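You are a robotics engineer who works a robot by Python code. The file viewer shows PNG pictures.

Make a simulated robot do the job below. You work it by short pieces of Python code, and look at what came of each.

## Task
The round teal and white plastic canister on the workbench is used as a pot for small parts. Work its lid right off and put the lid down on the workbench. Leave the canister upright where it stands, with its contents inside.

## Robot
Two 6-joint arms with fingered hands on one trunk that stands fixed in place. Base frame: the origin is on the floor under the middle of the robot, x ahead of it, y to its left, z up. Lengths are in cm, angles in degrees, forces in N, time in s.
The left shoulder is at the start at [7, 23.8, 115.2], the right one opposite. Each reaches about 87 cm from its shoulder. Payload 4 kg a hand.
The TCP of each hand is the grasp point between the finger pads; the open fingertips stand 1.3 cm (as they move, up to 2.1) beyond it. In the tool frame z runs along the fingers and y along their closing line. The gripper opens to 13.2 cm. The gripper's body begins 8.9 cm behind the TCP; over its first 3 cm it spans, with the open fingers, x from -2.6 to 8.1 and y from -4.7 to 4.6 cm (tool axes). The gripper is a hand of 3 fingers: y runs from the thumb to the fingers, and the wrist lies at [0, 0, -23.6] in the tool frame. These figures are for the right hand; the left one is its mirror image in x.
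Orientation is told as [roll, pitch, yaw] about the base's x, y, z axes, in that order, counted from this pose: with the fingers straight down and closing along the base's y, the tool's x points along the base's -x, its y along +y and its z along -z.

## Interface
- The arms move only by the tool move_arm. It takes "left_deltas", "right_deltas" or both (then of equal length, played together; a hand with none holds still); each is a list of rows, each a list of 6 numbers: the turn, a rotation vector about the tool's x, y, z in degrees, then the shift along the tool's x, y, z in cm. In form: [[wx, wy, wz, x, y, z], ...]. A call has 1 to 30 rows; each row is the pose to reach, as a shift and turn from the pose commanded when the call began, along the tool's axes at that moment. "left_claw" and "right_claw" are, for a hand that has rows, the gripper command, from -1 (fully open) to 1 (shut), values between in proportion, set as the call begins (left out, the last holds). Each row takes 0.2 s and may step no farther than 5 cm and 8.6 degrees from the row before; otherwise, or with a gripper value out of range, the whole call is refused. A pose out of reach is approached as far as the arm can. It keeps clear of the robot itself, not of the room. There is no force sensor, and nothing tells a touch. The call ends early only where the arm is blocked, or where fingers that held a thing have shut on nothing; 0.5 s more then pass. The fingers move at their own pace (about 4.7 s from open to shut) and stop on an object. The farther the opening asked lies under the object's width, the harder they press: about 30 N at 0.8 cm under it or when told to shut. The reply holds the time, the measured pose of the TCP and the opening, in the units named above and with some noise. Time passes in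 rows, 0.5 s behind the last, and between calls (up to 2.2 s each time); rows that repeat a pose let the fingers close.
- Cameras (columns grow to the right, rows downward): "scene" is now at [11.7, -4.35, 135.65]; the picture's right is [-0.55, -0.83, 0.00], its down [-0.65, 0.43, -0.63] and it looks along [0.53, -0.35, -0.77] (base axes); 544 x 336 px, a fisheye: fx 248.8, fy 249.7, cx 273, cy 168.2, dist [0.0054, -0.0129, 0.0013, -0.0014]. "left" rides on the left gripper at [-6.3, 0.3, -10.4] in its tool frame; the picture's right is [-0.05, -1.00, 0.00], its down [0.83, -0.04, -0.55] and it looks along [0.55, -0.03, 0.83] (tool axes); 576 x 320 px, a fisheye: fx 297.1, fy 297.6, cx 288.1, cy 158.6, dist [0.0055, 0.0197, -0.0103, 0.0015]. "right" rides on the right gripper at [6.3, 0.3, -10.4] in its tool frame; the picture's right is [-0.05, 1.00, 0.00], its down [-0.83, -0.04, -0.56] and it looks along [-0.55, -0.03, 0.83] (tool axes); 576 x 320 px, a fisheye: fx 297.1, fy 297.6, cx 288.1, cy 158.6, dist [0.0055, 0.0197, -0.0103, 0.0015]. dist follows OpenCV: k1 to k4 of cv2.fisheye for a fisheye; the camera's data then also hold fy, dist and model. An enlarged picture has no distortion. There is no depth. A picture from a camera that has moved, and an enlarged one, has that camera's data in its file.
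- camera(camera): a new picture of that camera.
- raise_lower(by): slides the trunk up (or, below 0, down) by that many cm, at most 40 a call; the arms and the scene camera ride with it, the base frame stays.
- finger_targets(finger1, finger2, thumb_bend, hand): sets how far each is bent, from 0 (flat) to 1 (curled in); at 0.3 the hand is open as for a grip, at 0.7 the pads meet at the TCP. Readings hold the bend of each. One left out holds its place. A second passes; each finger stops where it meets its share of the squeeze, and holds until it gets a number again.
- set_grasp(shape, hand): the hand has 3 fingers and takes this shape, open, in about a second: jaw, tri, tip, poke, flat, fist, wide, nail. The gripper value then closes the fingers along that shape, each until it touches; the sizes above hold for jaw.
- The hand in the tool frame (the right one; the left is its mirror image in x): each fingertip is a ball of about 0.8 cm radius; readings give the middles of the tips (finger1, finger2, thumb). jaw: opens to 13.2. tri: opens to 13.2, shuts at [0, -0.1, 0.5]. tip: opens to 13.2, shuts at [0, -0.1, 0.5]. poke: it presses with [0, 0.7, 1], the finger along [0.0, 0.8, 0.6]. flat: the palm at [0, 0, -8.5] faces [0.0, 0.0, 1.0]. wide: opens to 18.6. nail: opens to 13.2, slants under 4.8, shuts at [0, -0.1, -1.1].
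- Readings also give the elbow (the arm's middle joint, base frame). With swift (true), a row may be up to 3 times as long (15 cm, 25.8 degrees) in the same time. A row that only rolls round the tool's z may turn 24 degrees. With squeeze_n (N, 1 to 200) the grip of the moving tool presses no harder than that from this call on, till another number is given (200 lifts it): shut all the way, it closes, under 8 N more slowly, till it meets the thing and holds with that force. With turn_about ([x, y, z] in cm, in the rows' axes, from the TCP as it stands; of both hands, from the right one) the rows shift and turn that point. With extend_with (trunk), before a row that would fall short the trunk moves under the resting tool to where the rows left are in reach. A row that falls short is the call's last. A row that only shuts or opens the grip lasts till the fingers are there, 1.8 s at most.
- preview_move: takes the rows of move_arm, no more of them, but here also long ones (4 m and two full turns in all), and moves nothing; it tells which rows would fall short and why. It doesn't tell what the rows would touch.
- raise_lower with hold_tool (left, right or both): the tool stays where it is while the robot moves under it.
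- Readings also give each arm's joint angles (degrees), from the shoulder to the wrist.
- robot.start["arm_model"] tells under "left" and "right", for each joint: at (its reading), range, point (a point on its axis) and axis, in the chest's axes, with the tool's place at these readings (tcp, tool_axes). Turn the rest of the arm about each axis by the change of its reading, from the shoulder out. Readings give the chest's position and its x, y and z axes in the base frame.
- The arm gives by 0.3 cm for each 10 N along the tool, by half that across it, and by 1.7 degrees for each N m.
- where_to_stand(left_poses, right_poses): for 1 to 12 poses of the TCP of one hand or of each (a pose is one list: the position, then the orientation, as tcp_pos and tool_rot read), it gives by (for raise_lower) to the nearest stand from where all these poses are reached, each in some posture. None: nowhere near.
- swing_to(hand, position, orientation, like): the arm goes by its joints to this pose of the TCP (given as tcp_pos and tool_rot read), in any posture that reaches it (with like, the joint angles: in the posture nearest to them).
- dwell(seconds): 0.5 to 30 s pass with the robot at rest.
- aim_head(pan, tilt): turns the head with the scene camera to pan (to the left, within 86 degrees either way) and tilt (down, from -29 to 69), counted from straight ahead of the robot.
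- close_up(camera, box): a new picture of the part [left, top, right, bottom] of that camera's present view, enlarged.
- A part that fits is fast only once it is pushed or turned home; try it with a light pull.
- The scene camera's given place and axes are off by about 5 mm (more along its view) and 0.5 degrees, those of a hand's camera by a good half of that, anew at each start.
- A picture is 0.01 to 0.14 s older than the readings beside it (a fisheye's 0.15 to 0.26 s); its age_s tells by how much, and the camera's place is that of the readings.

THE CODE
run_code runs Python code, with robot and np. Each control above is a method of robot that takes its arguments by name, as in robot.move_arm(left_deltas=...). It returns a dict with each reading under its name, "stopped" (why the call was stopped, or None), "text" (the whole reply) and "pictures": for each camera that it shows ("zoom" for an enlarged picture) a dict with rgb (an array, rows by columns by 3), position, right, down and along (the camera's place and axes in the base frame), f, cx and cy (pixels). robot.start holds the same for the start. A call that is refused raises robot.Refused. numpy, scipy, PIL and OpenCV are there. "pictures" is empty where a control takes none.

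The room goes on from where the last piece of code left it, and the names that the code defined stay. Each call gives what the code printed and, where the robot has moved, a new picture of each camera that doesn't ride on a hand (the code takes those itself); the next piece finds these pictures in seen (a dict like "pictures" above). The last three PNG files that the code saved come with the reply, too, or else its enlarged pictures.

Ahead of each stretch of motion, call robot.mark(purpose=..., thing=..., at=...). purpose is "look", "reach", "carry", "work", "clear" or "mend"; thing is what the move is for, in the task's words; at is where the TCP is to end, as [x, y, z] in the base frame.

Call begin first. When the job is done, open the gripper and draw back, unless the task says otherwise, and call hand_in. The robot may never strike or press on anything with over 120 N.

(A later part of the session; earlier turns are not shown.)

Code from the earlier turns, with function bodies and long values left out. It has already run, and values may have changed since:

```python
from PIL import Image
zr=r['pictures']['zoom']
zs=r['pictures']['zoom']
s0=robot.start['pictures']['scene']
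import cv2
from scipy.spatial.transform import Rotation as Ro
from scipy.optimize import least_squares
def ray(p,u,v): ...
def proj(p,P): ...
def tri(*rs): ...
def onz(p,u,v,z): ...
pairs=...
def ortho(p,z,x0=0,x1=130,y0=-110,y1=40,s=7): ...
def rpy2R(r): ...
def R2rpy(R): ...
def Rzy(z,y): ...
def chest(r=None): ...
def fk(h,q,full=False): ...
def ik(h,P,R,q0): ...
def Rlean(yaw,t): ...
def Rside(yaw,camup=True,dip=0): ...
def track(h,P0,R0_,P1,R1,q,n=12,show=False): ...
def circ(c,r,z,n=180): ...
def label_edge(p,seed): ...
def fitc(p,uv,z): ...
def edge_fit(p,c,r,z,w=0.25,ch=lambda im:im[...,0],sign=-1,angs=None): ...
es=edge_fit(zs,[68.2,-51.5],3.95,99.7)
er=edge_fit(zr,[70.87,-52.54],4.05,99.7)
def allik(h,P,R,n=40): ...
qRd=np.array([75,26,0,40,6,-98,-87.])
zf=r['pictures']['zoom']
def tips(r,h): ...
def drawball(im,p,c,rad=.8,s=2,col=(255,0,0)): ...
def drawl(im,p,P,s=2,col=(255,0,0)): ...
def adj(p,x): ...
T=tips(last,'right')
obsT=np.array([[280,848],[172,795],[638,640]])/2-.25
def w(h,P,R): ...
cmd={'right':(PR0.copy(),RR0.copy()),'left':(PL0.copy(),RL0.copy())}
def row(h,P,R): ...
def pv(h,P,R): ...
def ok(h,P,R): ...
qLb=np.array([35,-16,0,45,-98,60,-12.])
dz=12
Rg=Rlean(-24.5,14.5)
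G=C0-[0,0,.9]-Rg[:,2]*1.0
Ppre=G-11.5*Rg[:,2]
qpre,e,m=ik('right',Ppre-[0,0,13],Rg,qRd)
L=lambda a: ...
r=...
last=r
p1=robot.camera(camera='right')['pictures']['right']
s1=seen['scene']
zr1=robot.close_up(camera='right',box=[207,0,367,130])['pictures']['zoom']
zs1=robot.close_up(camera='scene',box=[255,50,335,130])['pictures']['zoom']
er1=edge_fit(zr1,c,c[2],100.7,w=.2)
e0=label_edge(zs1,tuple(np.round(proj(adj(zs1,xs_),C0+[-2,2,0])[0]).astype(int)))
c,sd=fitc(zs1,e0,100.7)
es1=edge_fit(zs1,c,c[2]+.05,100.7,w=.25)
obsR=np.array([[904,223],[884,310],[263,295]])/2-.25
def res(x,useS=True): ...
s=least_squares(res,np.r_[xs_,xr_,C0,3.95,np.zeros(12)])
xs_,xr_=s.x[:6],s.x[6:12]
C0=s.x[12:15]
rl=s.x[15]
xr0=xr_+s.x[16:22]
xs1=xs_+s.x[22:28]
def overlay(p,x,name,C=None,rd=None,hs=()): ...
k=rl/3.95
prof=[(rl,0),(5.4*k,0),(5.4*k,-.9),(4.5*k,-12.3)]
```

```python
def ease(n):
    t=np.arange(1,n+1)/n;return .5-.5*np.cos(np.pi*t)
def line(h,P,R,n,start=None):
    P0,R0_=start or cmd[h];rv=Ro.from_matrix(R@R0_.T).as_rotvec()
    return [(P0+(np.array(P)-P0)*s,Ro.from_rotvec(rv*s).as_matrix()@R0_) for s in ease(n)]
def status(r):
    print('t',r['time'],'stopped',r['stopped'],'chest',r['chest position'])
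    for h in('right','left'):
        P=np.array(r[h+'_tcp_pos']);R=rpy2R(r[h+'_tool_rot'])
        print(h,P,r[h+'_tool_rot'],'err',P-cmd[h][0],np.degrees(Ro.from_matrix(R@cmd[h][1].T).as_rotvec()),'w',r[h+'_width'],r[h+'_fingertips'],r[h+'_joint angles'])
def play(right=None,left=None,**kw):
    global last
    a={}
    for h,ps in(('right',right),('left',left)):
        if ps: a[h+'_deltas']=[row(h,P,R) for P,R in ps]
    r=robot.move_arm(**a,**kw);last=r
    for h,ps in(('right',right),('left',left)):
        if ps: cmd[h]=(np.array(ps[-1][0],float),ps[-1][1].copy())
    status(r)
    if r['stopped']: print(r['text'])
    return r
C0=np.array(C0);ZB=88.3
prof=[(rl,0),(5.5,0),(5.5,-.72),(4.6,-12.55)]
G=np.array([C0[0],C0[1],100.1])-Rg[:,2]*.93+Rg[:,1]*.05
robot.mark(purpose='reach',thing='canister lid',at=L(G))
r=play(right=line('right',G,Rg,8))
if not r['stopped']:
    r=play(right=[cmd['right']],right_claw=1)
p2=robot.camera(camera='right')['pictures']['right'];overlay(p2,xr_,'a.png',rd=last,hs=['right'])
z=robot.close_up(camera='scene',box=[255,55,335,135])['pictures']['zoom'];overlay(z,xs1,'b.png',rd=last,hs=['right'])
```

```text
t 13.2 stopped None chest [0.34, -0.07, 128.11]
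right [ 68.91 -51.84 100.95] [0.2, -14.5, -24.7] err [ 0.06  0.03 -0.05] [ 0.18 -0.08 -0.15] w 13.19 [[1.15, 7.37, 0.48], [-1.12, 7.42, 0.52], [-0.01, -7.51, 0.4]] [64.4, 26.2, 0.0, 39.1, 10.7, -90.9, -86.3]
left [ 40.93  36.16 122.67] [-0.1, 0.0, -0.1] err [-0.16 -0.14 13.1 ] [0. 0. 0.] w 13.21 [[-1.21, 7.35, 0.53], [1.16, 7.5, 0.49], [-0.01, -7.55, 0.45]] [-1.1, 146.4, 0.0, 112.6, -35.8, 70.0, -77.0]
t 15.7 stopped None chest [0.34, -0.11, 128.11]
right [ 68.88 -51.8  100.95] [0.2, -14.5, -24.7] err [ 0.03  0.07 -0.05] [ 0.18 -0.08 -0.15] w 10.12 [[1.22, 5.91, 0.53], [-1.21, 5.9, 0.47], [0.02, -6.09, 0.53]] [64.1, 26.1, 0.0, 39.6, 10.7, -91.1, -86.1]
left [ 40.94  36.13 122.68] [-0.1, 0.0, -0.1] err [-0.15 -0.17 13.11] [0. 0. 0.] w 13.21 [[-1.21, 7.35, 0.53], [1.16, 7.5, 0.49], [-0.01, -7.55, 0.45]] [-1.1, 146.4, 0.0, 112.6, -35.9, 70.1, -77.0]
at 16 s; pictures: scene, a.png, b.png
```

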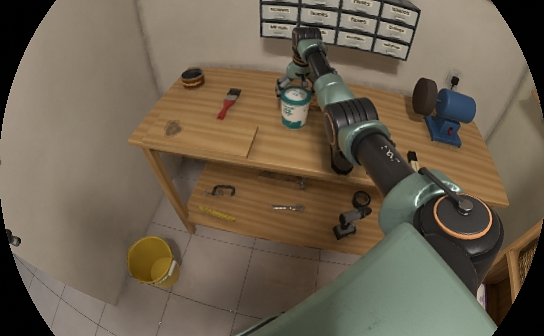

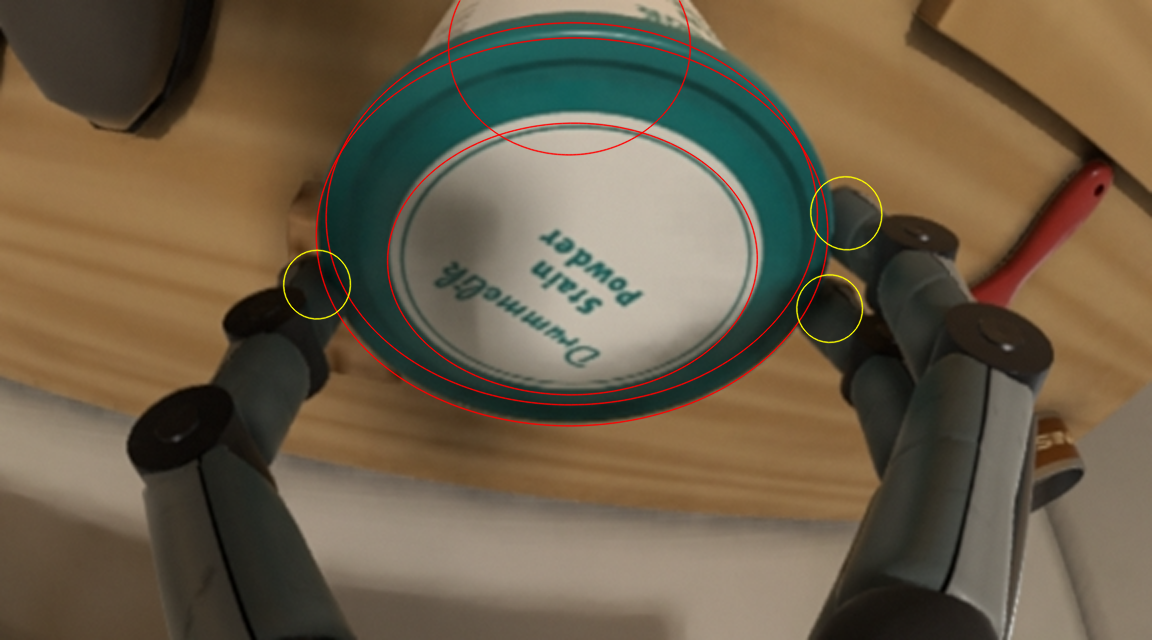

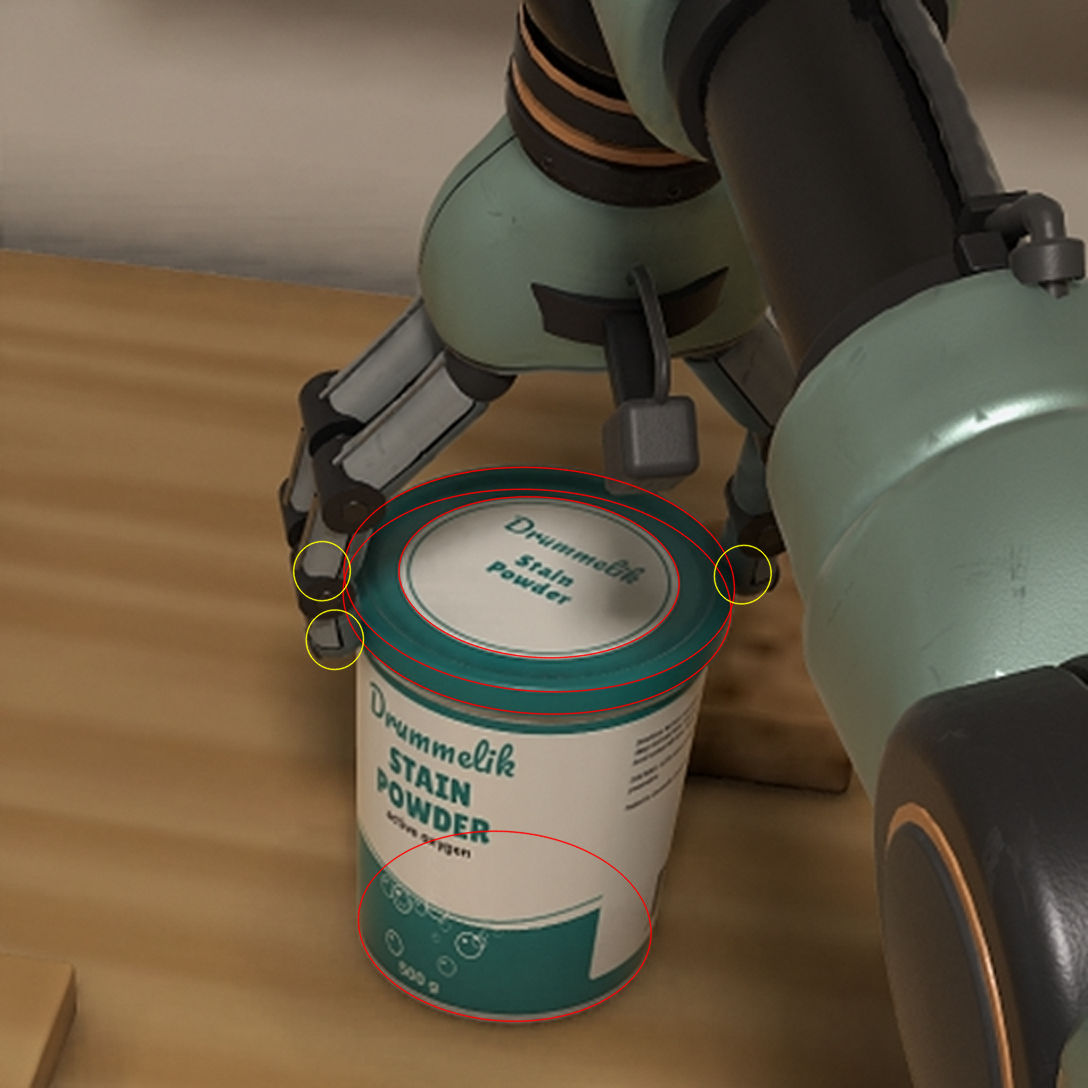

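```python
rgrip=last
robot.mark(purpose='work',thing='canister lid',at=L(G+[0,0,1.5]))
r=play(right=line('right',G+[0,0,1.5],Rg,3))
p3=robot.camera(camera='right')['pictures']['right'];overlay(p3,xr_,'a.png',rd=last,hs=['right'])
z=robot.close_up(camera='scene',box=[255,55,335,135])['pictures']['zoom'];overlay(z,xs1,'b.png',rd=last,hs=['right'])
```

```text
t 16.8 stopped None chest [0.36, -0.11, 128.13]
right [ 68.9  -51.82 102.25] [0.2, -14.4, -24.8] err [ 0.05  0.05 -0.25] [ 0.22  0.01 -0.25] w 10.07 [[1.22, 5.91, 0.53], [-1.21, 5.9, 0.47], [0.02, -6.09, 0.53]] [65.2, 26.2, 0.0, 40.2, 10.4, -92.8, -86.2]
left [ 41.01  36.24 122.61] [-0.1, 0.0, -0.1] err [-0.08 -0.06 13.04] [0. 0. 0.] w 13.21 [[-1.21, 7.35, 0.53], [1.16, 7.5, 0.49], [-0.01, -7.55, 0.45]] [-1.0, 146.4, 0.0, 112.7, -35.9, 70.1, -76.9]
at 17 s; pictures: scene, a.png, b.png
```

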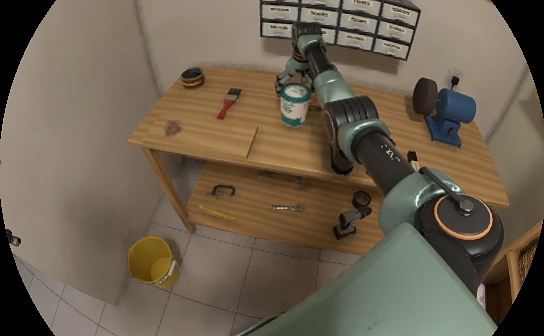

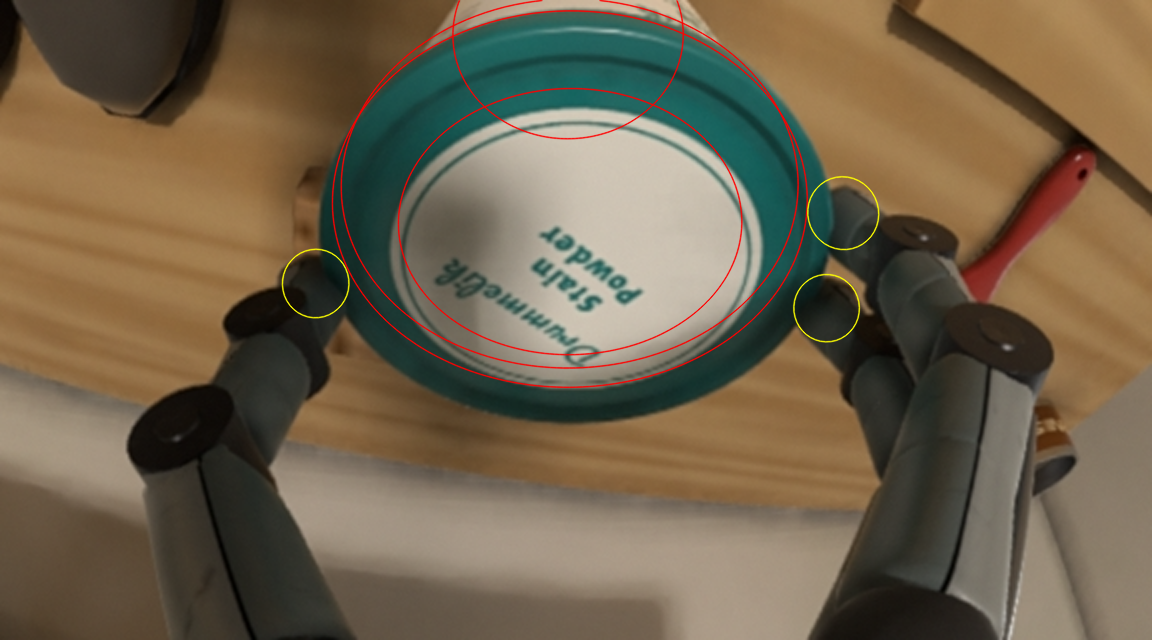

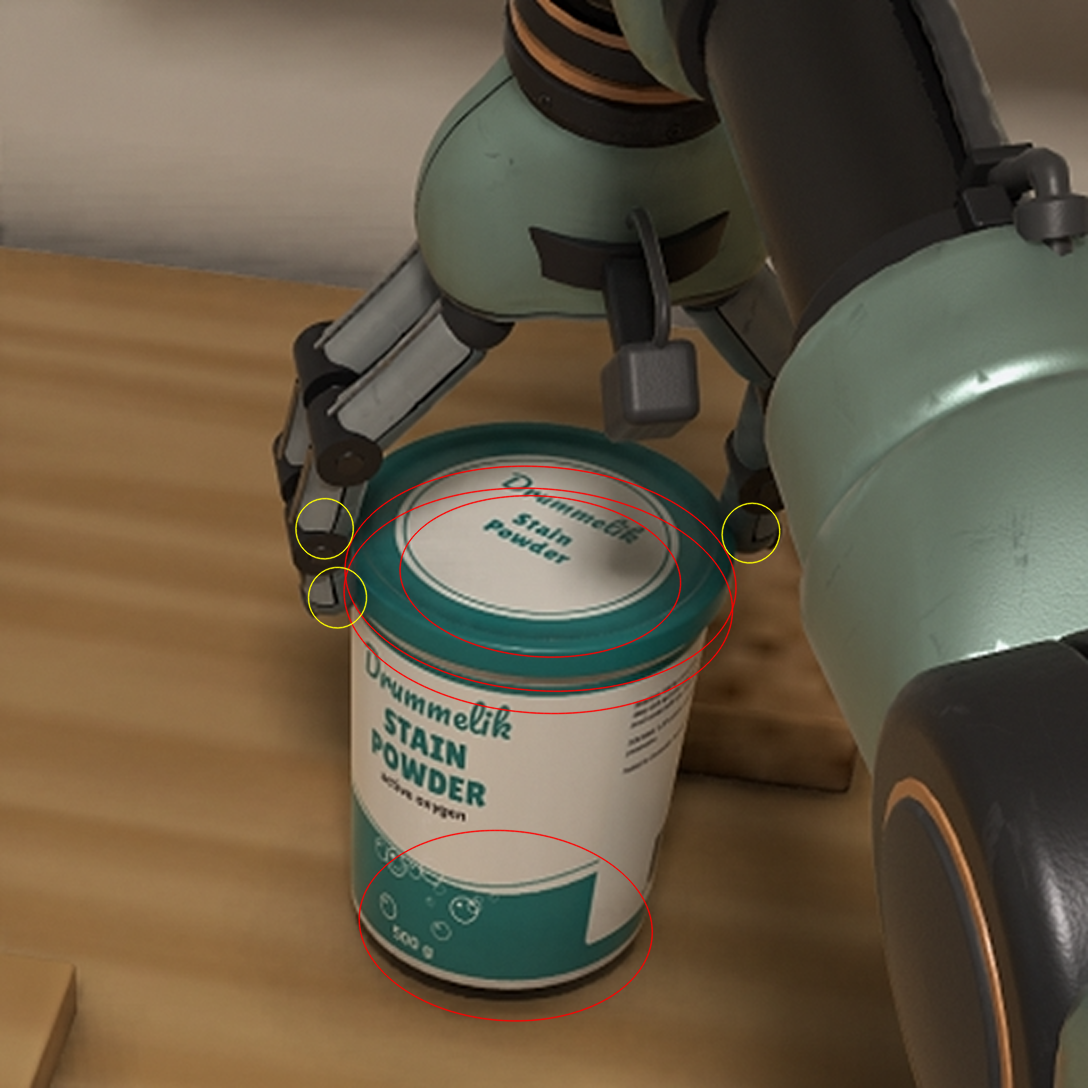

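```python
z3=z
cmd['left']=(np.array(last['left_tcp_pos']),rpy2R(last['left_tool_rot']))
S0=adj(s0,xs_);RR=adj(right0,xr0)
print('board top corner',tri(ray(adj(p2,xr_),918/2,17/2),ray(adj(z3,xs1),73/2,965/2)),'foot',tri(ray(adj(p2,xr_),907/2,40/2),ray(adj(z3,xs1),77/2,1003/2)))
for k,(u,v) in {'FL corner':(352,347),'front mid':(900,413),'front r':(1400,510),'board FR':(733,384),'board BR':(772,297),'shoe1 heel':(1055,435),'shoe1 left':(1007,330),'shoe1 left2':(1018,410)}.items(): print(k,onz(S0,u/3-.33,v/3-.33,ZB))
for k,(u,v) in {'board FR':(690,424),'front':(500,288),'shoe l':(415,345),'shoe l2':(458,285)}.items(): print('R',k,onz(RR,u/2-.25,v/2-.25,ZB))
for H in ([65,-11.5],[66,-12]):
  for dip in (8,15):
    for yaw in (-68,-73,-78,-83):
        P=np.array([*H,95.5]);R=Rside(yaw,False,dip)
        q,e,m=ik('left',P,R,qLb);print('L',H,dip,yaw,q,round(e,1),ok('left',P,R))
  for yaw in (-55,-45,-24):
    for zz in (102.5,105.5): print('  R',H,yaw,zz,ik('right',np.array([*H,zz]),Rlean(yaw,14.5),qRd)[0],pv('right',[*H,zz],Rlean(yaw,14.5))['text'].split('\n')[0][:150])
```

```text
board top corner (array([ 72.7 , -38.76,  89.63]), [0.39, 0.39]) foot (array([ 73.89, -39.02,  87.78]), [0.28, 0.28])
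FL corner [97.13  7.67 88.3 ]
front mid [ 50.45 -39.12  88.3 ]
front r [ 11.   -78.27  88.3 ]
board FR [ 62.58 -27.91  88.3 ]
board BR [ 73.4  -38.77  88.3 ]
shoe1 heel [ 40.26 -50.05  88.3 ]
shoe1 left [ 54.79 -57.49  88.3 ]
shoe1 left2 [ 44.71 -49.31  88.3 ]
R board FR [ 62.76 -27.24  88.3 ]
R front [ 45.01 -45.4   88.3 ]
R shoe l [ 50.95 -54.59  88.3 ]
R shoe l2 [ 44.48 -49.19  88.3 ]
L [65, -11.5] 8 -68 [  29.95  -15.15    0.     57.21 -111.15   59.89    2.31] 0.0 n
L [65, -11.5] 8 -73 [  34.72  -13.57    0.     50.01 -107.83   63.97   -1.17] 0.0 Y
L [65, -11.5] 8 -78 [  40.58  -12.25    0.     40.47 -104.65   67.84   -5.77] 0.0 Y
L [65, -11.5] 8 -83 [  49.54  -11.14    0.     24.63 -100.83   71.13  -13.51] 0.0 Y
L [65, -11.5] 15 -68 [  30.09  -16.43    0.     61.79 -122.68   62.25   11.31] 0.0 n
L [65, -11.5] 15 -73 [  34.43  -14.76    0.     55.34 -118.85   65.75    7.54] 0.0 n
L [65, -11.5] 15 -78 [  39.52  -13.36    0.     47.23 -115.35   69.03    3.05] 0.0 Y
L [65, -11.5] 15 -83 [  46.07  -12.21    0.     36.07 -111.95   71.86   -2.85] 0.0 Y
  R [65, -11.5] -55 102.5 [  53.7   -20.78    0.     64.06  -28.11 -111.91  -30.91] right hand would fall short: row 1 (row 1: the arm would meet the robot's body; short by 1.3 cm and 1.0 degrees; no clear posture reaches the last pos
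  R [65, -11.5] -55 105.5 [  56.71  -20.84    0.     64.33  -27.95 -115.1   -31.53] right hand would fall short: row 1 (row 1: the arm would meet the robot's body; short by 0.7 cm and 1.0 degrees; no clear posture reaches the last pos
  R [65, -11.5] -45 102.5 [  51.79  -20.74    0.     67.75  -27.33 -111.29  -41.56] right hand would fall short: row 1 (row 1: the arm would meet the robot's body; short by 1.4 cm and 1.0 degrees; no clear posture reaches the last pos
  R [65, -11.5] -45 105.5 [  54.86  -20.8     0.     68.    -27.2  -114.53  -42.12] right hand would fall short: row 1 (row 1: the arm would meet the robot's body; short by 1.0 cm and 0.0 degrees; the last pose is in reach with the tr
  R [65, -11.5] -24 102.5 [  48.87  -19.75    0.     73.76  -23.28 -110.49  -63.06] right hand would fall short: row 1 (row 1: the arm would meet the robot's body; short by 1.0 cm and 0.0 degrees; no clear posture reaches the last pos
  R [65, -11.5] -24 105.5 [  52.02  -19.81    0.     74.    -23.16 -113.85  -63.39] right hand would fall short: row 1 (row 1: the arm would meet the robot's body; short by 0.6 cm and 0.0 degrees; no clear posture reaches the last pos
L [66, -12] 8 -68 [  32.76  -15.15    0.     52.67 -109.84   58.69    0.56] 0.0 n
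L [66, -12] 8 -73 [  37.96  -13.6     0.     44.55 -106.31   62.73   -3.46] 0.0 Y
L [66, -12] 8 -78 [  44.91  -12.29    0.     32.79 -102.58   66.47   -9.26] 0.0 Y
L [66, -12] 8 -83 [ 56.97 -11.31   0.    10.74 -97.28  68.79 -20.3 ] 0.3 n
L [66, -12] 15 -68 [  32.71  -16.39    0.     57.55 -121.66   60.81   10.04] 0.0 n
L [66, -12] 15 -73 [  37.35  -14.76    0.     50.45 -117.68   64.26    5.85] 0.0 Y
L [66, -12] 15 -78 [  43.05  -13.38    0.     41.1  -113.89   67.39    0.66] 0.0 Y
L [66, -12] 15 -83 [  51.54  -12.2     0.     26.05 -109.5    69.66   -7.26] 0.0 Y
  R [66, -12] -55 102.5 [  55.65  -19.51    0.     60.74  -26.4  -110.6   -30.17] every row is in reach
  R [66, -12] -55 105.5 [  58.61  -19.56    0.     61.02  -26.2  -113.73  -30.77] every row is in reach
  R [66, -12] -45 102.5 [  53.66  -19.43    0.     64.62  -25.63 -110.08  -40.85] every row is in reach
  R [66, -12] -45 105.5 [  56.66  -19.48    0.     64.88  -25.45 -113.27  -41.38] every row is in reach
  R [66, -12] -24 102.5 [  50.61  -18.41    0.     70.85  -21.6  -109.38  -62.41] every row is in reach
  R [66, -12] -24 105.5 [  53.7   -18.46    0.     71.09  -21.45 -112.67  -62.73] every row is in reach
at 17 s; pictures: scene
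```

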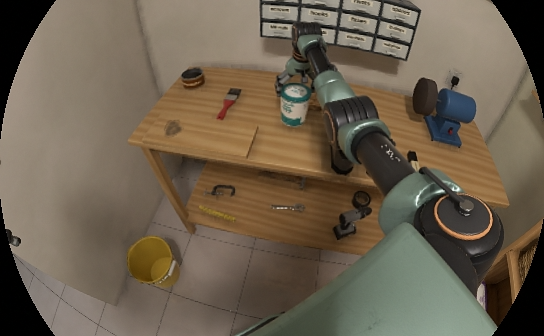

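```python
H=np.array([66.2,-13.3]);RLh=Rside(-79,False,12);PLh=np.array([*H,95.8]);RRh=Rlean(-50,14.5)
print(ik('left',PLh,RLh,qLb),[ok('left',PLh+d,RLh) for d in ([0,0,0],[.7,0,-.7],[-.7,-.7,0])])
print([ok('right',np.array([*H,z])+d,RRh) for z in(102.5,105.5) for d in ([0,0,0],[-.5,.5,0])])
PLpre=np.array([62.,1.5,101]);q,e,m=ik('left',PLpre,RLh,qLb);print(q,e,m,ok('left',PLpre,RLh))
robot.mark(purpose='reach',thing='canister',at=L(PLh))
try:
    r=robot.swing_to(hand='left',position=L(PLpre),orientation=L(R2rpy(RLh)),like=L(q));last=r;cmd['left']=(PLpre.copy(),RLh.copy())
except robot.Refused as ex: print('refused',ex)
status(last)
p4=robot.camera(camera='right')['pictures']['right']
z4=robot.close_up(camera='scene',box=[255,55,335,135])['pictures']['zoom']
Image.fromarray(np.hstack([z3['rgb'],z4['rgb']])).save('a.png')
Image.fromarray(np.hstack([p3['rgb'],p4['rgb']])).save('b.png')
pl=robot.camera(camera='left')['pictures']['left'];overlay(pl,np.zeros(6),'c.png',C=C0+[0,0,1.3],rd=last,hs=['left'])
```

```text
(array([  46.78,  -13.74,    0.  ,   32.62, -108.36,   65.97,   -5.45]), 3.5031783972646643e-14, 9.260560438063566) ['Y', 'Y', 'Y']
['Y', 'Y', 'Y', 'Y']
[  30.73    0.64    0.     71.7  -103.55   82.26   14.41] 1.6755904336921838e-13 23.637004850905836 Y
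t 24.1 stopped None chest [0.54, -0.11, 128.36]
right [ 68.95 -51.83 102.27] [0.2, -14.4, -24.7] err [ 0.1   0.04 -0.23] [ 0.22  0.01 -0.15] w 10.07 [[1.22, 5.91, 0.53], [-1.21, 5.9, 0.47], [0.02, -6.09, 0.53]] [64.9, 26.2, 0.0, 40.7, 10.5, -93.0, -86.1]
left [ 61.95   1.5  100.91] [1.1, 77.9, 102.1] err [-0.05  0.   -0.09] [0.05 0.25 0.02] w 13.21 [[-1.21, 7.35, 0.53], [1.16, 7.5, 0.49], [-0.01, -7.55, 0.45]] [30.4, 0.7, 0.0, 72.3, -103.5, 82.5, 14.8]
at 24 s; pictures: scene, a.png, b.png, c.png
```

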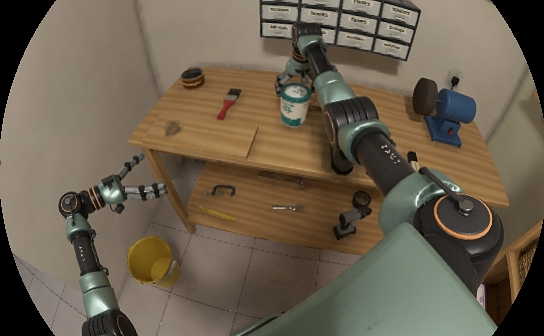

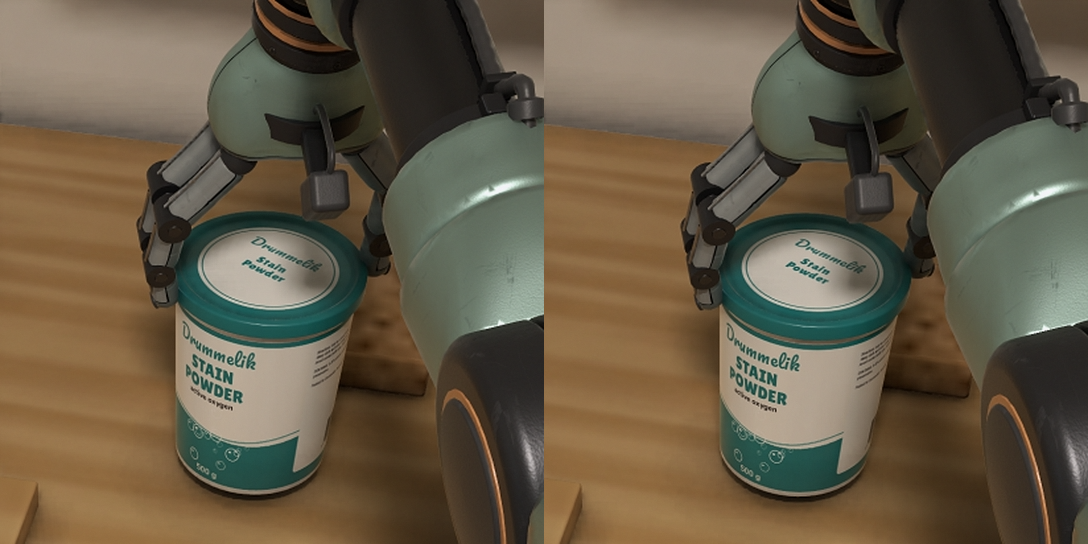

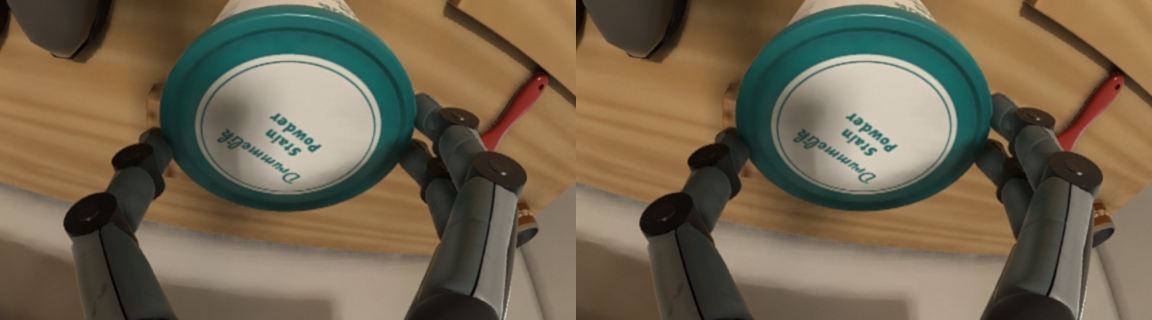

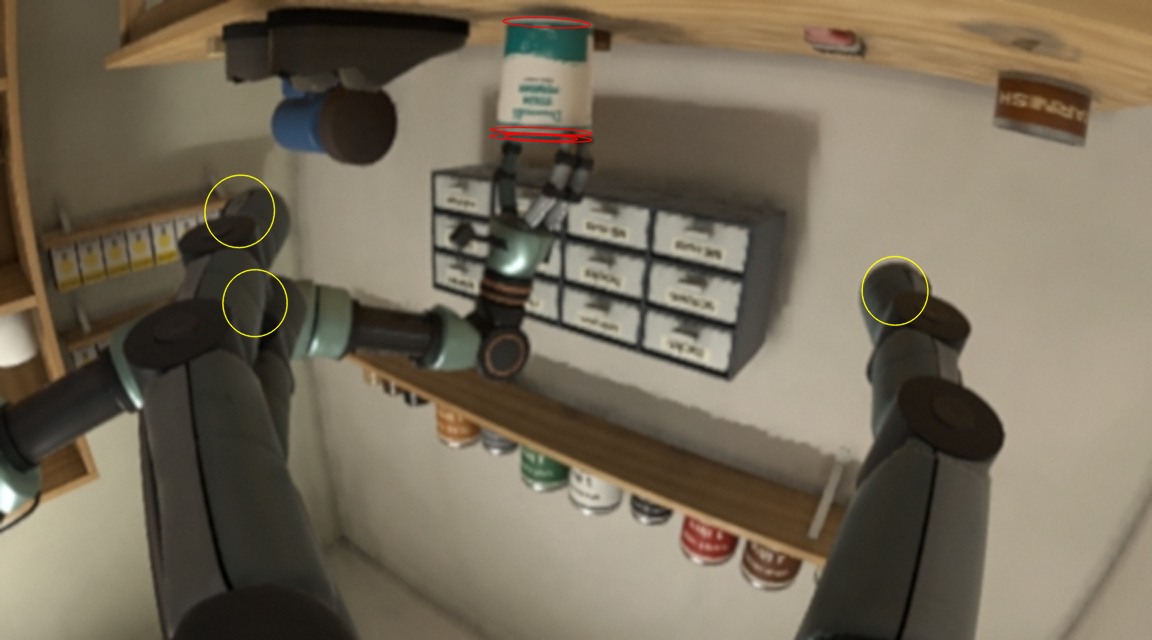

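```python
zl=robot.close_up(camera='left',box=[232,4,316,92])['pictures']['zoom']
Image.fromarray(zl['rgb'][::-1,::-1]).resize((1152,1152),Image.LANCZOS).save('a.png')
def shift(a,b,box):
    x0,y0,x1,y1=box;g=lambda p:cv2.cvtColor(p['rgb'],cv2.COLOR_RGB2GRAY)[y0:y1,x0:x1].astype(np.float32)
    return cv2.findTransformECC(g(a),g(b),np.eye(2,3,dtype=np.float32),cv2.MOTION_TRANSLATION)[1][:,2]
print(shift(p2,p3,(190,50,390,200)),shift(p3,p4,(190,50,390,200)))
print(shift(z3,z4,(190,220,350,320)),shift(z3,z4,(185,350,310,480)))
```

```text
[ 0.02 -1.23] [-0.01 -0.04]
[0.   1.86] [0.02 1.85]
at 24 s; pictures: a.png
```

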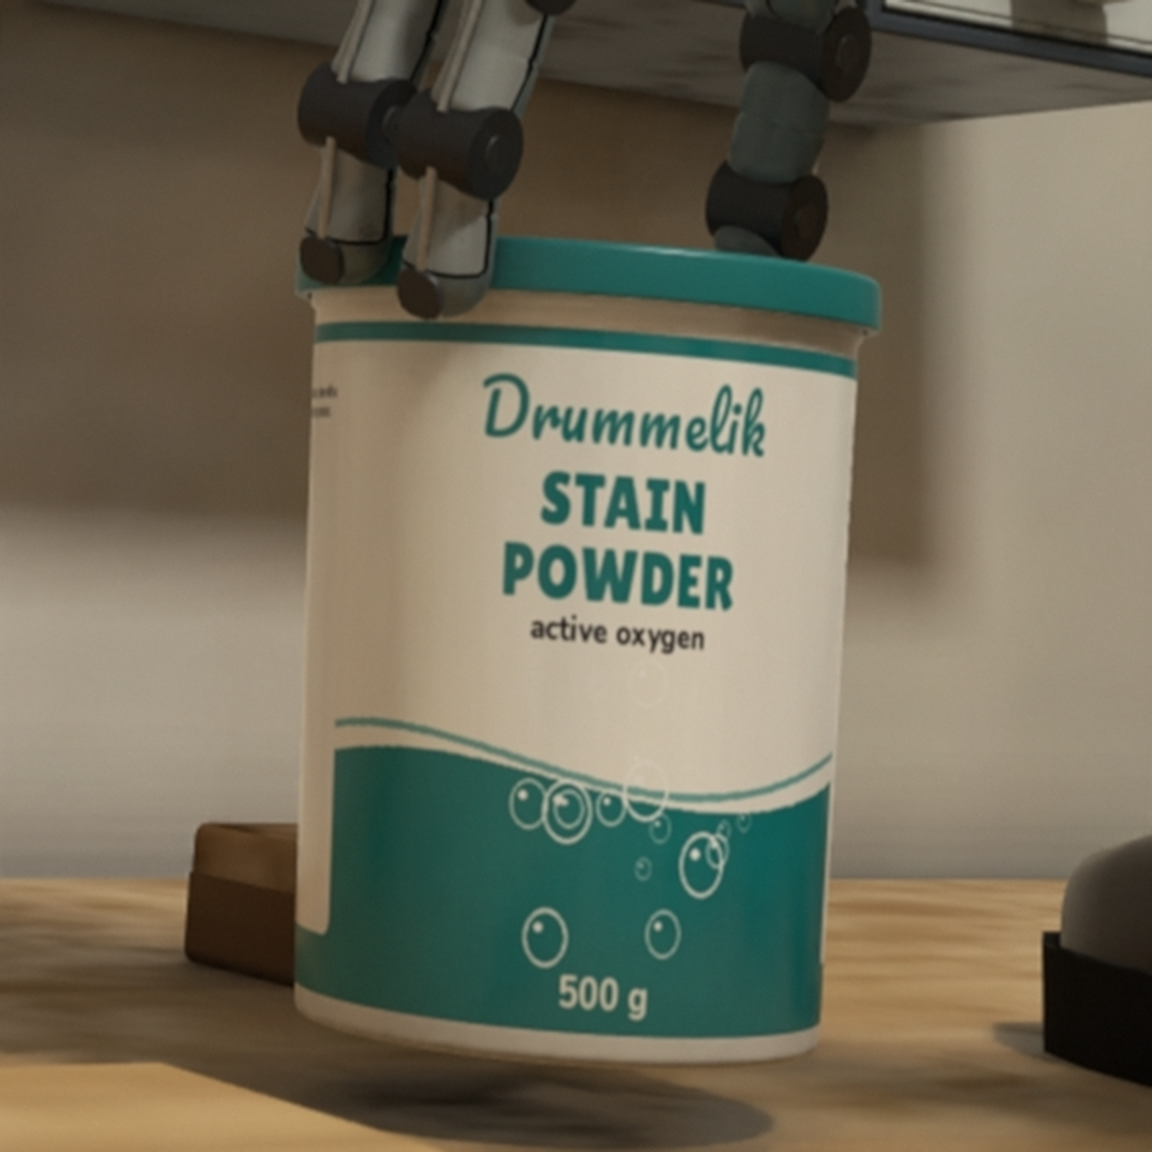

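```python
def bez(pts,s):
    pts=[np.array(p,float) for p in pts]
    while len(pts)>1: pts=[a*(1-s)+b*s for a,b in zip(pts,pts[1:])]
    return pts[0]
def curve(h,ctrl,R,n,rs=(0,1)):
    P0,R0_=cmd[h];pts=[P0]+list(ctrl);u=np.linspace(0,1,400);Q=np.array([bez(pts,s) for s in u])
    d=np.r_[0,np.cumsum(np.linalg.norm(np.diff(Q,axis=0),axis=1))];d/=d[-1]
    rv=Ro.from_matrix(R@R0_.T).as_rotvec();out=[]
    for s in ease(n):
        a=np.clip((s-rs[0])/(rs[1]-rs[0]),0,1)
        out.append((bez(pts,np.interp(s,d,u)),Ro.from_rotvec(rv*a).as_matrix()@R0_))
    return out
def prev(**k): return robot.preview_move(**{h+'_deltas':[row(h,*p) for p in ps] for h,ps in k.items()})['text']
PRh=np.array([*H,103.1]);PLh=np.array([*H,96.2])
pr=curve('right',[[68.7,-50,106],[67.6,-20,105.6],PRh],RRh,18)
pl_=curve('left',[PLh-6*RLh[:,2],PLh],RLh,12);pl_+= [pl_[-1]]*6
print(np.array([p for p,_ in pr]))
t=prev(right=pr,left=pl_);print(t)
if 'fall short' not in t:
    robot.mark(purpose='carry',thing='canister',at=L(PRh))
    r=play(right=pr,left=pl_)
    Ch=np.array(last['right_tcp_pos'])+[0,0,-.1]
    p=robot.camera(camera='left')['pictures']['left'];overlay(p,np.zeros(6),'a.png',C=Ch,rd=last,hs=['left'])
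    p5=robot.camera(camera='right')['pictures']['right'];overlay(p5,xr_,'b.png',C=Ch,rd=last,hs=['left','right']);print(shift(p4,p5,(190,50,390,200)))
    u,v=proj(s1,Ch-[0,0,4])[0];boxH=[int(u-45),int(v-45),int(u+45),int(v+45)]
    z=robot.close_up(camera='scene',box=boxH)['pictures']['zoom'];overlay(z,xs1,'c.png',C=Ch,rd=last,hs=['left','right'])
```

```text
[[ 68.84 -51.7  102.74]
 [ 68.8  -50.97 103.24]
 [ 68.73 -49.61 103.73]
 [ 68.65 -47.7  104.16]
 [ 68.54 -45.3  104.51]
 [ 68.41 -42.51 104.77]
 [ 68.26 -39.42 104.94]
 [ 68.09 -36.12 105.03]
 [ 67.9  -32.71 105.05]
 [ 67.7  -29.3  104.98]
 [ 67.49 -26.01 104.84]
 [ 67.26 -22.92 104.64]
 [ 67.04 -20.13 104.38]
 [ 66.81 -17.74 104.08]
 [ 66.59 -15.81 103.76]
 [ 66.4  -14.42 103.44]
 [ 66.26 -13.58 103.2 ]
 [ 66.2  -13.3  103.1 ]]
every row is in reach
left fingertips at the last pose, as now bent (base frame): [[59.0, -14.9, 94.9], [59.1, -15.4, 97.3], [73.6, -12.3, 96.1]]
right fingertips at the last pose, as now bent (base frame): [[70.1, -8.7, 102.3], [71.5, -10.5, 102.9], [61.6, -17.3, 102.6]]
t 28.7 stopped None chest [0.5, 0.07, 128.11]
right [ 66.27 -13.41 103.15] [-0.1, -14.6, -49.8] err [ 0.07 -0.11  0.05] [-0.14  0.01  0.17] w 10.11 [[1.2, 5.9, 0.64], [-1.14, 5.86, 0.6], [0.0, -6.12, 0.44]] [54.4, -18.3, 0.0, 64.7, -25.7, -111.6, -37.2]
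left [ 66.2  -13.4   96.13] [0.7, 78.0, 101.7] err [ 0.   -0.1  -0.07] [-0.03  0.14  0.02] w 13.21 [[-1.21, 7.35, 0.53], [1.16, 7.5, 0.49], [-0.01, -7.55, 0.45]] [45.5, -14.0, 0.0, 35.6, -109.5, 66.7, -3.6]
[-1.36 -0.8 ]
at 29 s; pictures: scene, a.png, b.png, c.png
```

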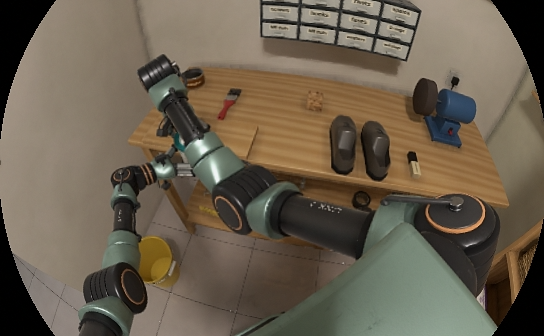

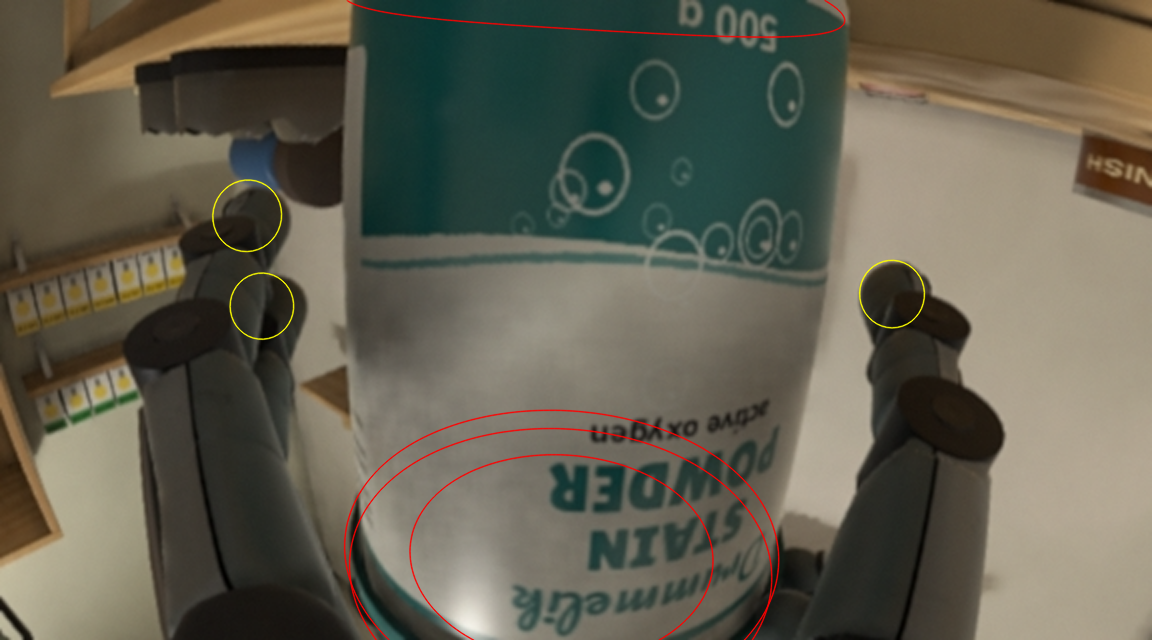

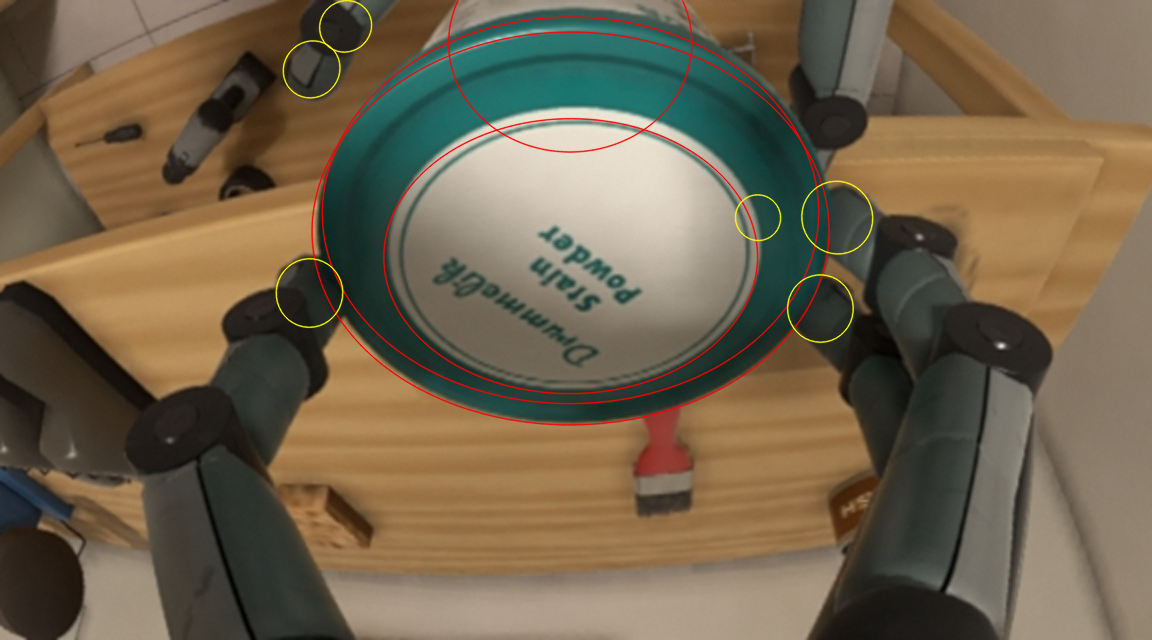

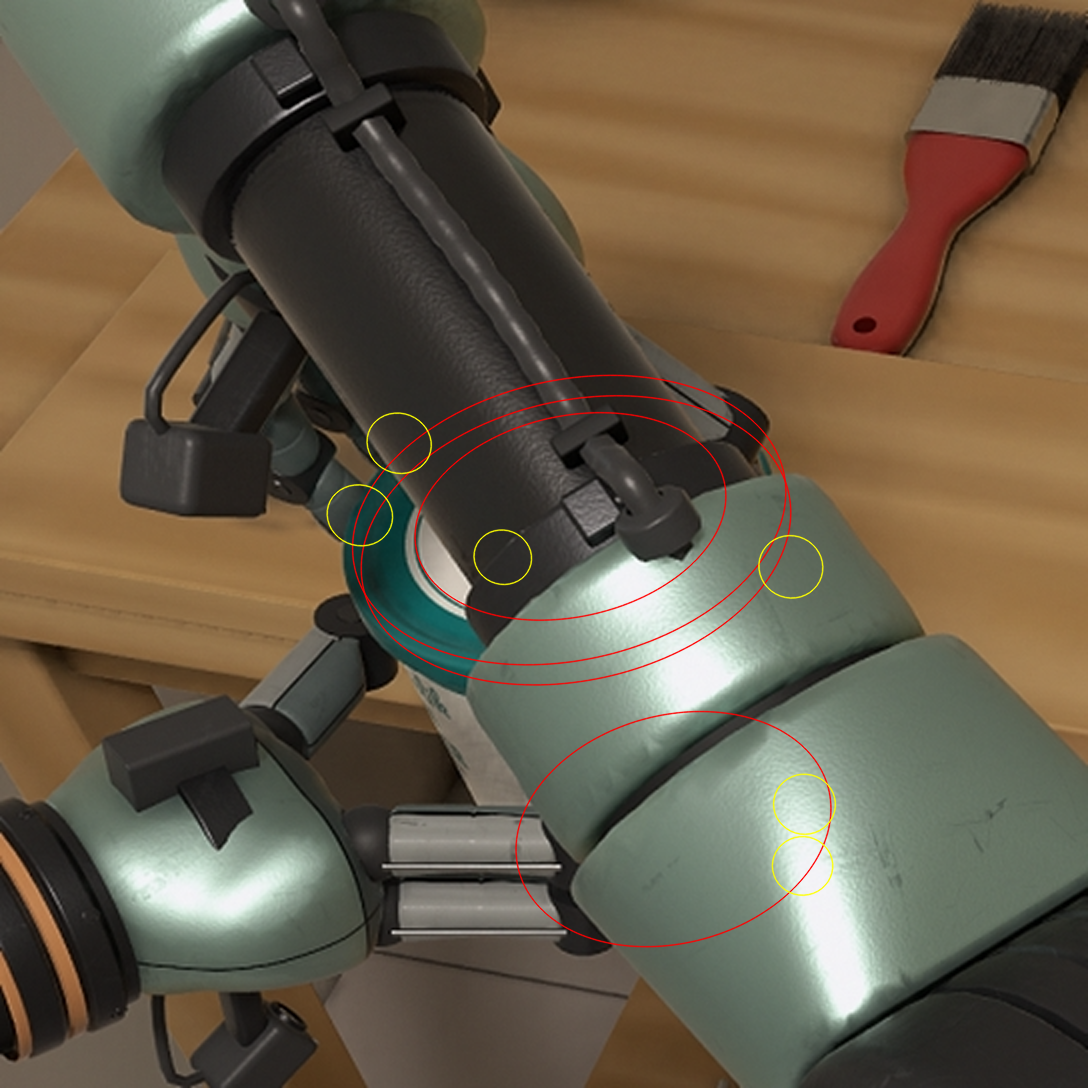

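```python
robot.mark(purpose='reach',thing='canister',at=L(PLh))
r=play(left=[cmd['left']],left_claw=1)
rhold=last
pl5=robot.camera(camera='left')['pictures']['left'];p6=robot.camera(camera='right')['pictures']['right']
def peel(a,up):
    yv=RRh[:,1];piv=PRh+5.4*yv-[0,0,.5];ax=np.cross(-yv,[0,0,1]);Q=Ro.from_rotvec(ax*np.radians(a)).as_matrix()
    return piv+Q@(PRh-piv)+[0,0,up],Q@RRh
pp=[peel(7*s,.9*s*s) for s in ease(9)]
print(prev(right=pp))
Image.fromarray(np.vstack([pl5['rgb'],p6['rgb']])).resize((1152,1280),Image.LANCZOS).save('a.png')
```

```text
t 31.6 stopped None chest [0.51, 0.08, 128.11]
right [ 66.27 -13.37 103.17] [0.0, -14.6, -49.7] err [ 0.07 -0.07  0.07] [-0.08 -0.06  0.3 ] w 10.1 [[1.2, 5.9, 0.64], [-1.14, 5.86, 0.6], [0.0, -6.12, 0.44]] [54.4, -18.3, 0.0, 64.8, -25.7, -111.6, -37.3]
left [ 66.19 -13.39  96.15] [1.2, 77.9, 102.0] err [-0.01 -0.09 -0.05] [ 0.05  0.27 -0.17] w 8.79 [[-1.13, 5.22, 0.48], [1.18, 5.25, 0.49], [0.03, -5.44, 0.43]] [45.5, -14.0, 0.0, 35.7, -109.6, 66.8, -3.5]
every row is in reach
right fingertips at the last pose, as now bent (base frame): [[70.0, -8.8, 103.1], [71.5, -10.6, 103.7], [61.7, -17.2, 105.0]]
at 32 s; pictures: scene, a.png
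```

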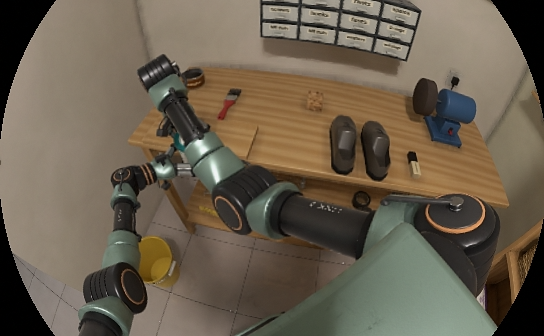

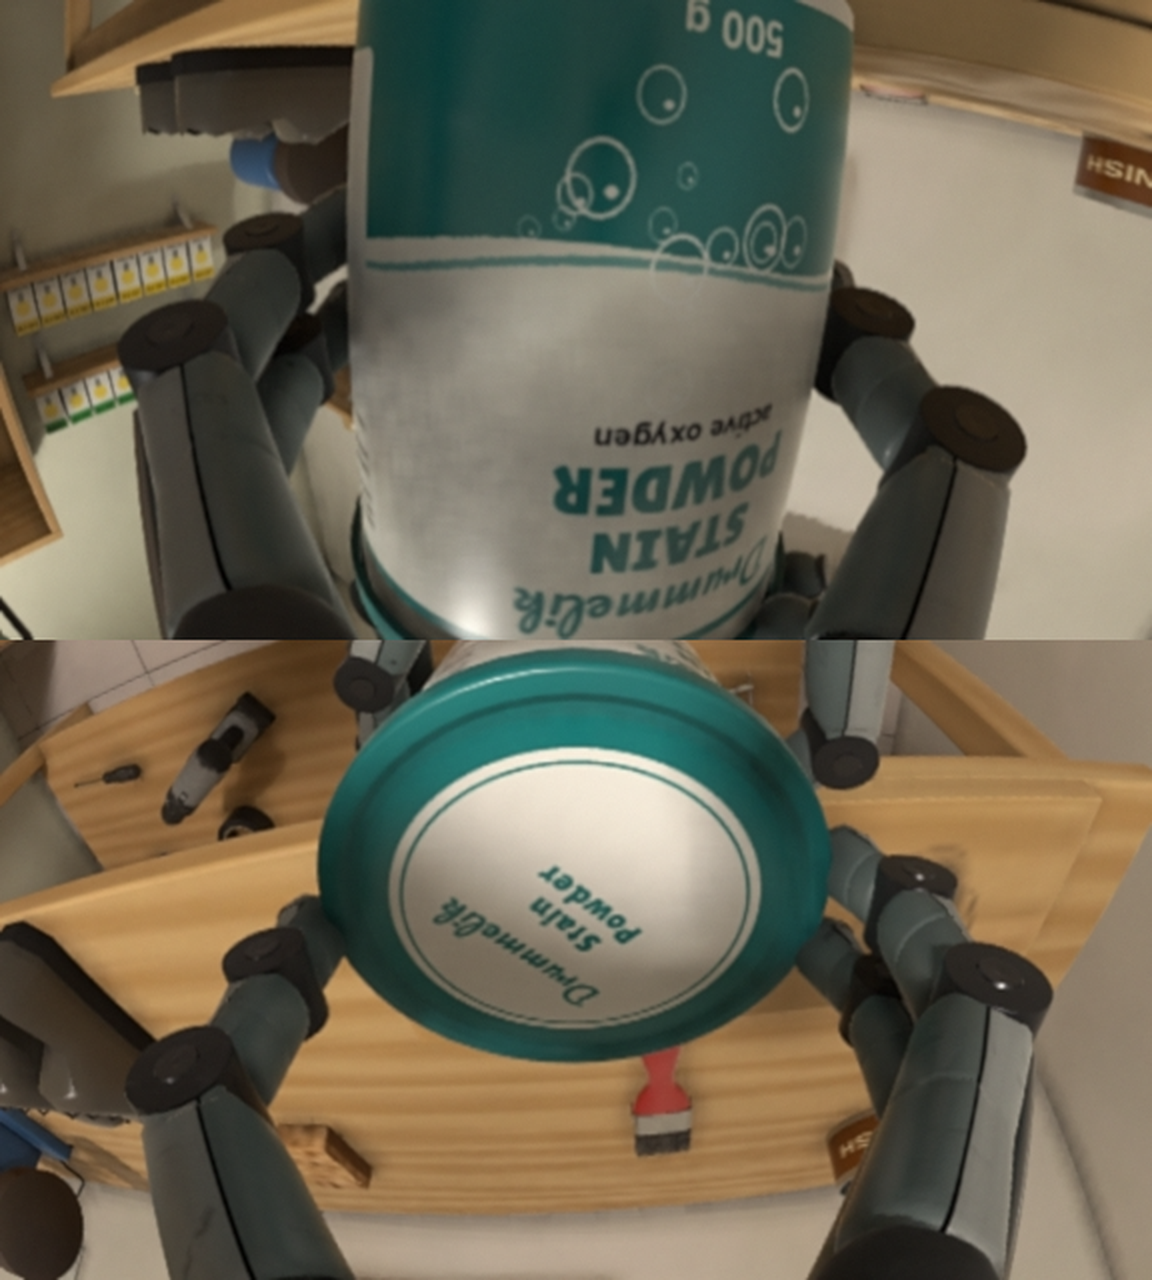

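```python
robot.mark(purpose='work',thing='canister lid',at=L(pp[-1][0]))
r=play(right=pp)
def both(name='a.png'):
    a=robot.camera(camera='left')['pictures']['left'];b=robot.camera(camera='right')['pictures']['right']
    Image.fromarray(np.vstack([a['rgb'],b['rgb']])).resize((1152,1280),Image.LANCZOS).save(name);return a,b
pl7,p7=both()
```

```text
t 33.8 stopped None chest [0.52, 0.08, 128.11]
right [ 66.34 -13.19 104.82] [-7.2, -14.5, -48.1] err [0.06 0.04 0.17] [-0.06 -0.09  0.1 ] w 10.04 [[1.2, 5.9, 0.64], [-1.14, 5.86, 0.6], [0.0, -6.12, 0.44]] [61.8, -18.5, 0.0, 53.3, -27.4, -113.9, -36.3]
left [ 66.14 -13.31  96.12] [1.1, 78.0, 101.8] err [-0.06 -0.01 -0.08] [-0.05  0.22 -0.28] w 8.7 [[-1.13, 5.22, 0.48], [1.18, 5.25, 0.49], [0.03, -5.44, 0.43]] [45.4, -14.0, 0.0, 35.7, -109.5, 66.7, -3.6]
at 34 s; pictures: scene, a.png
```

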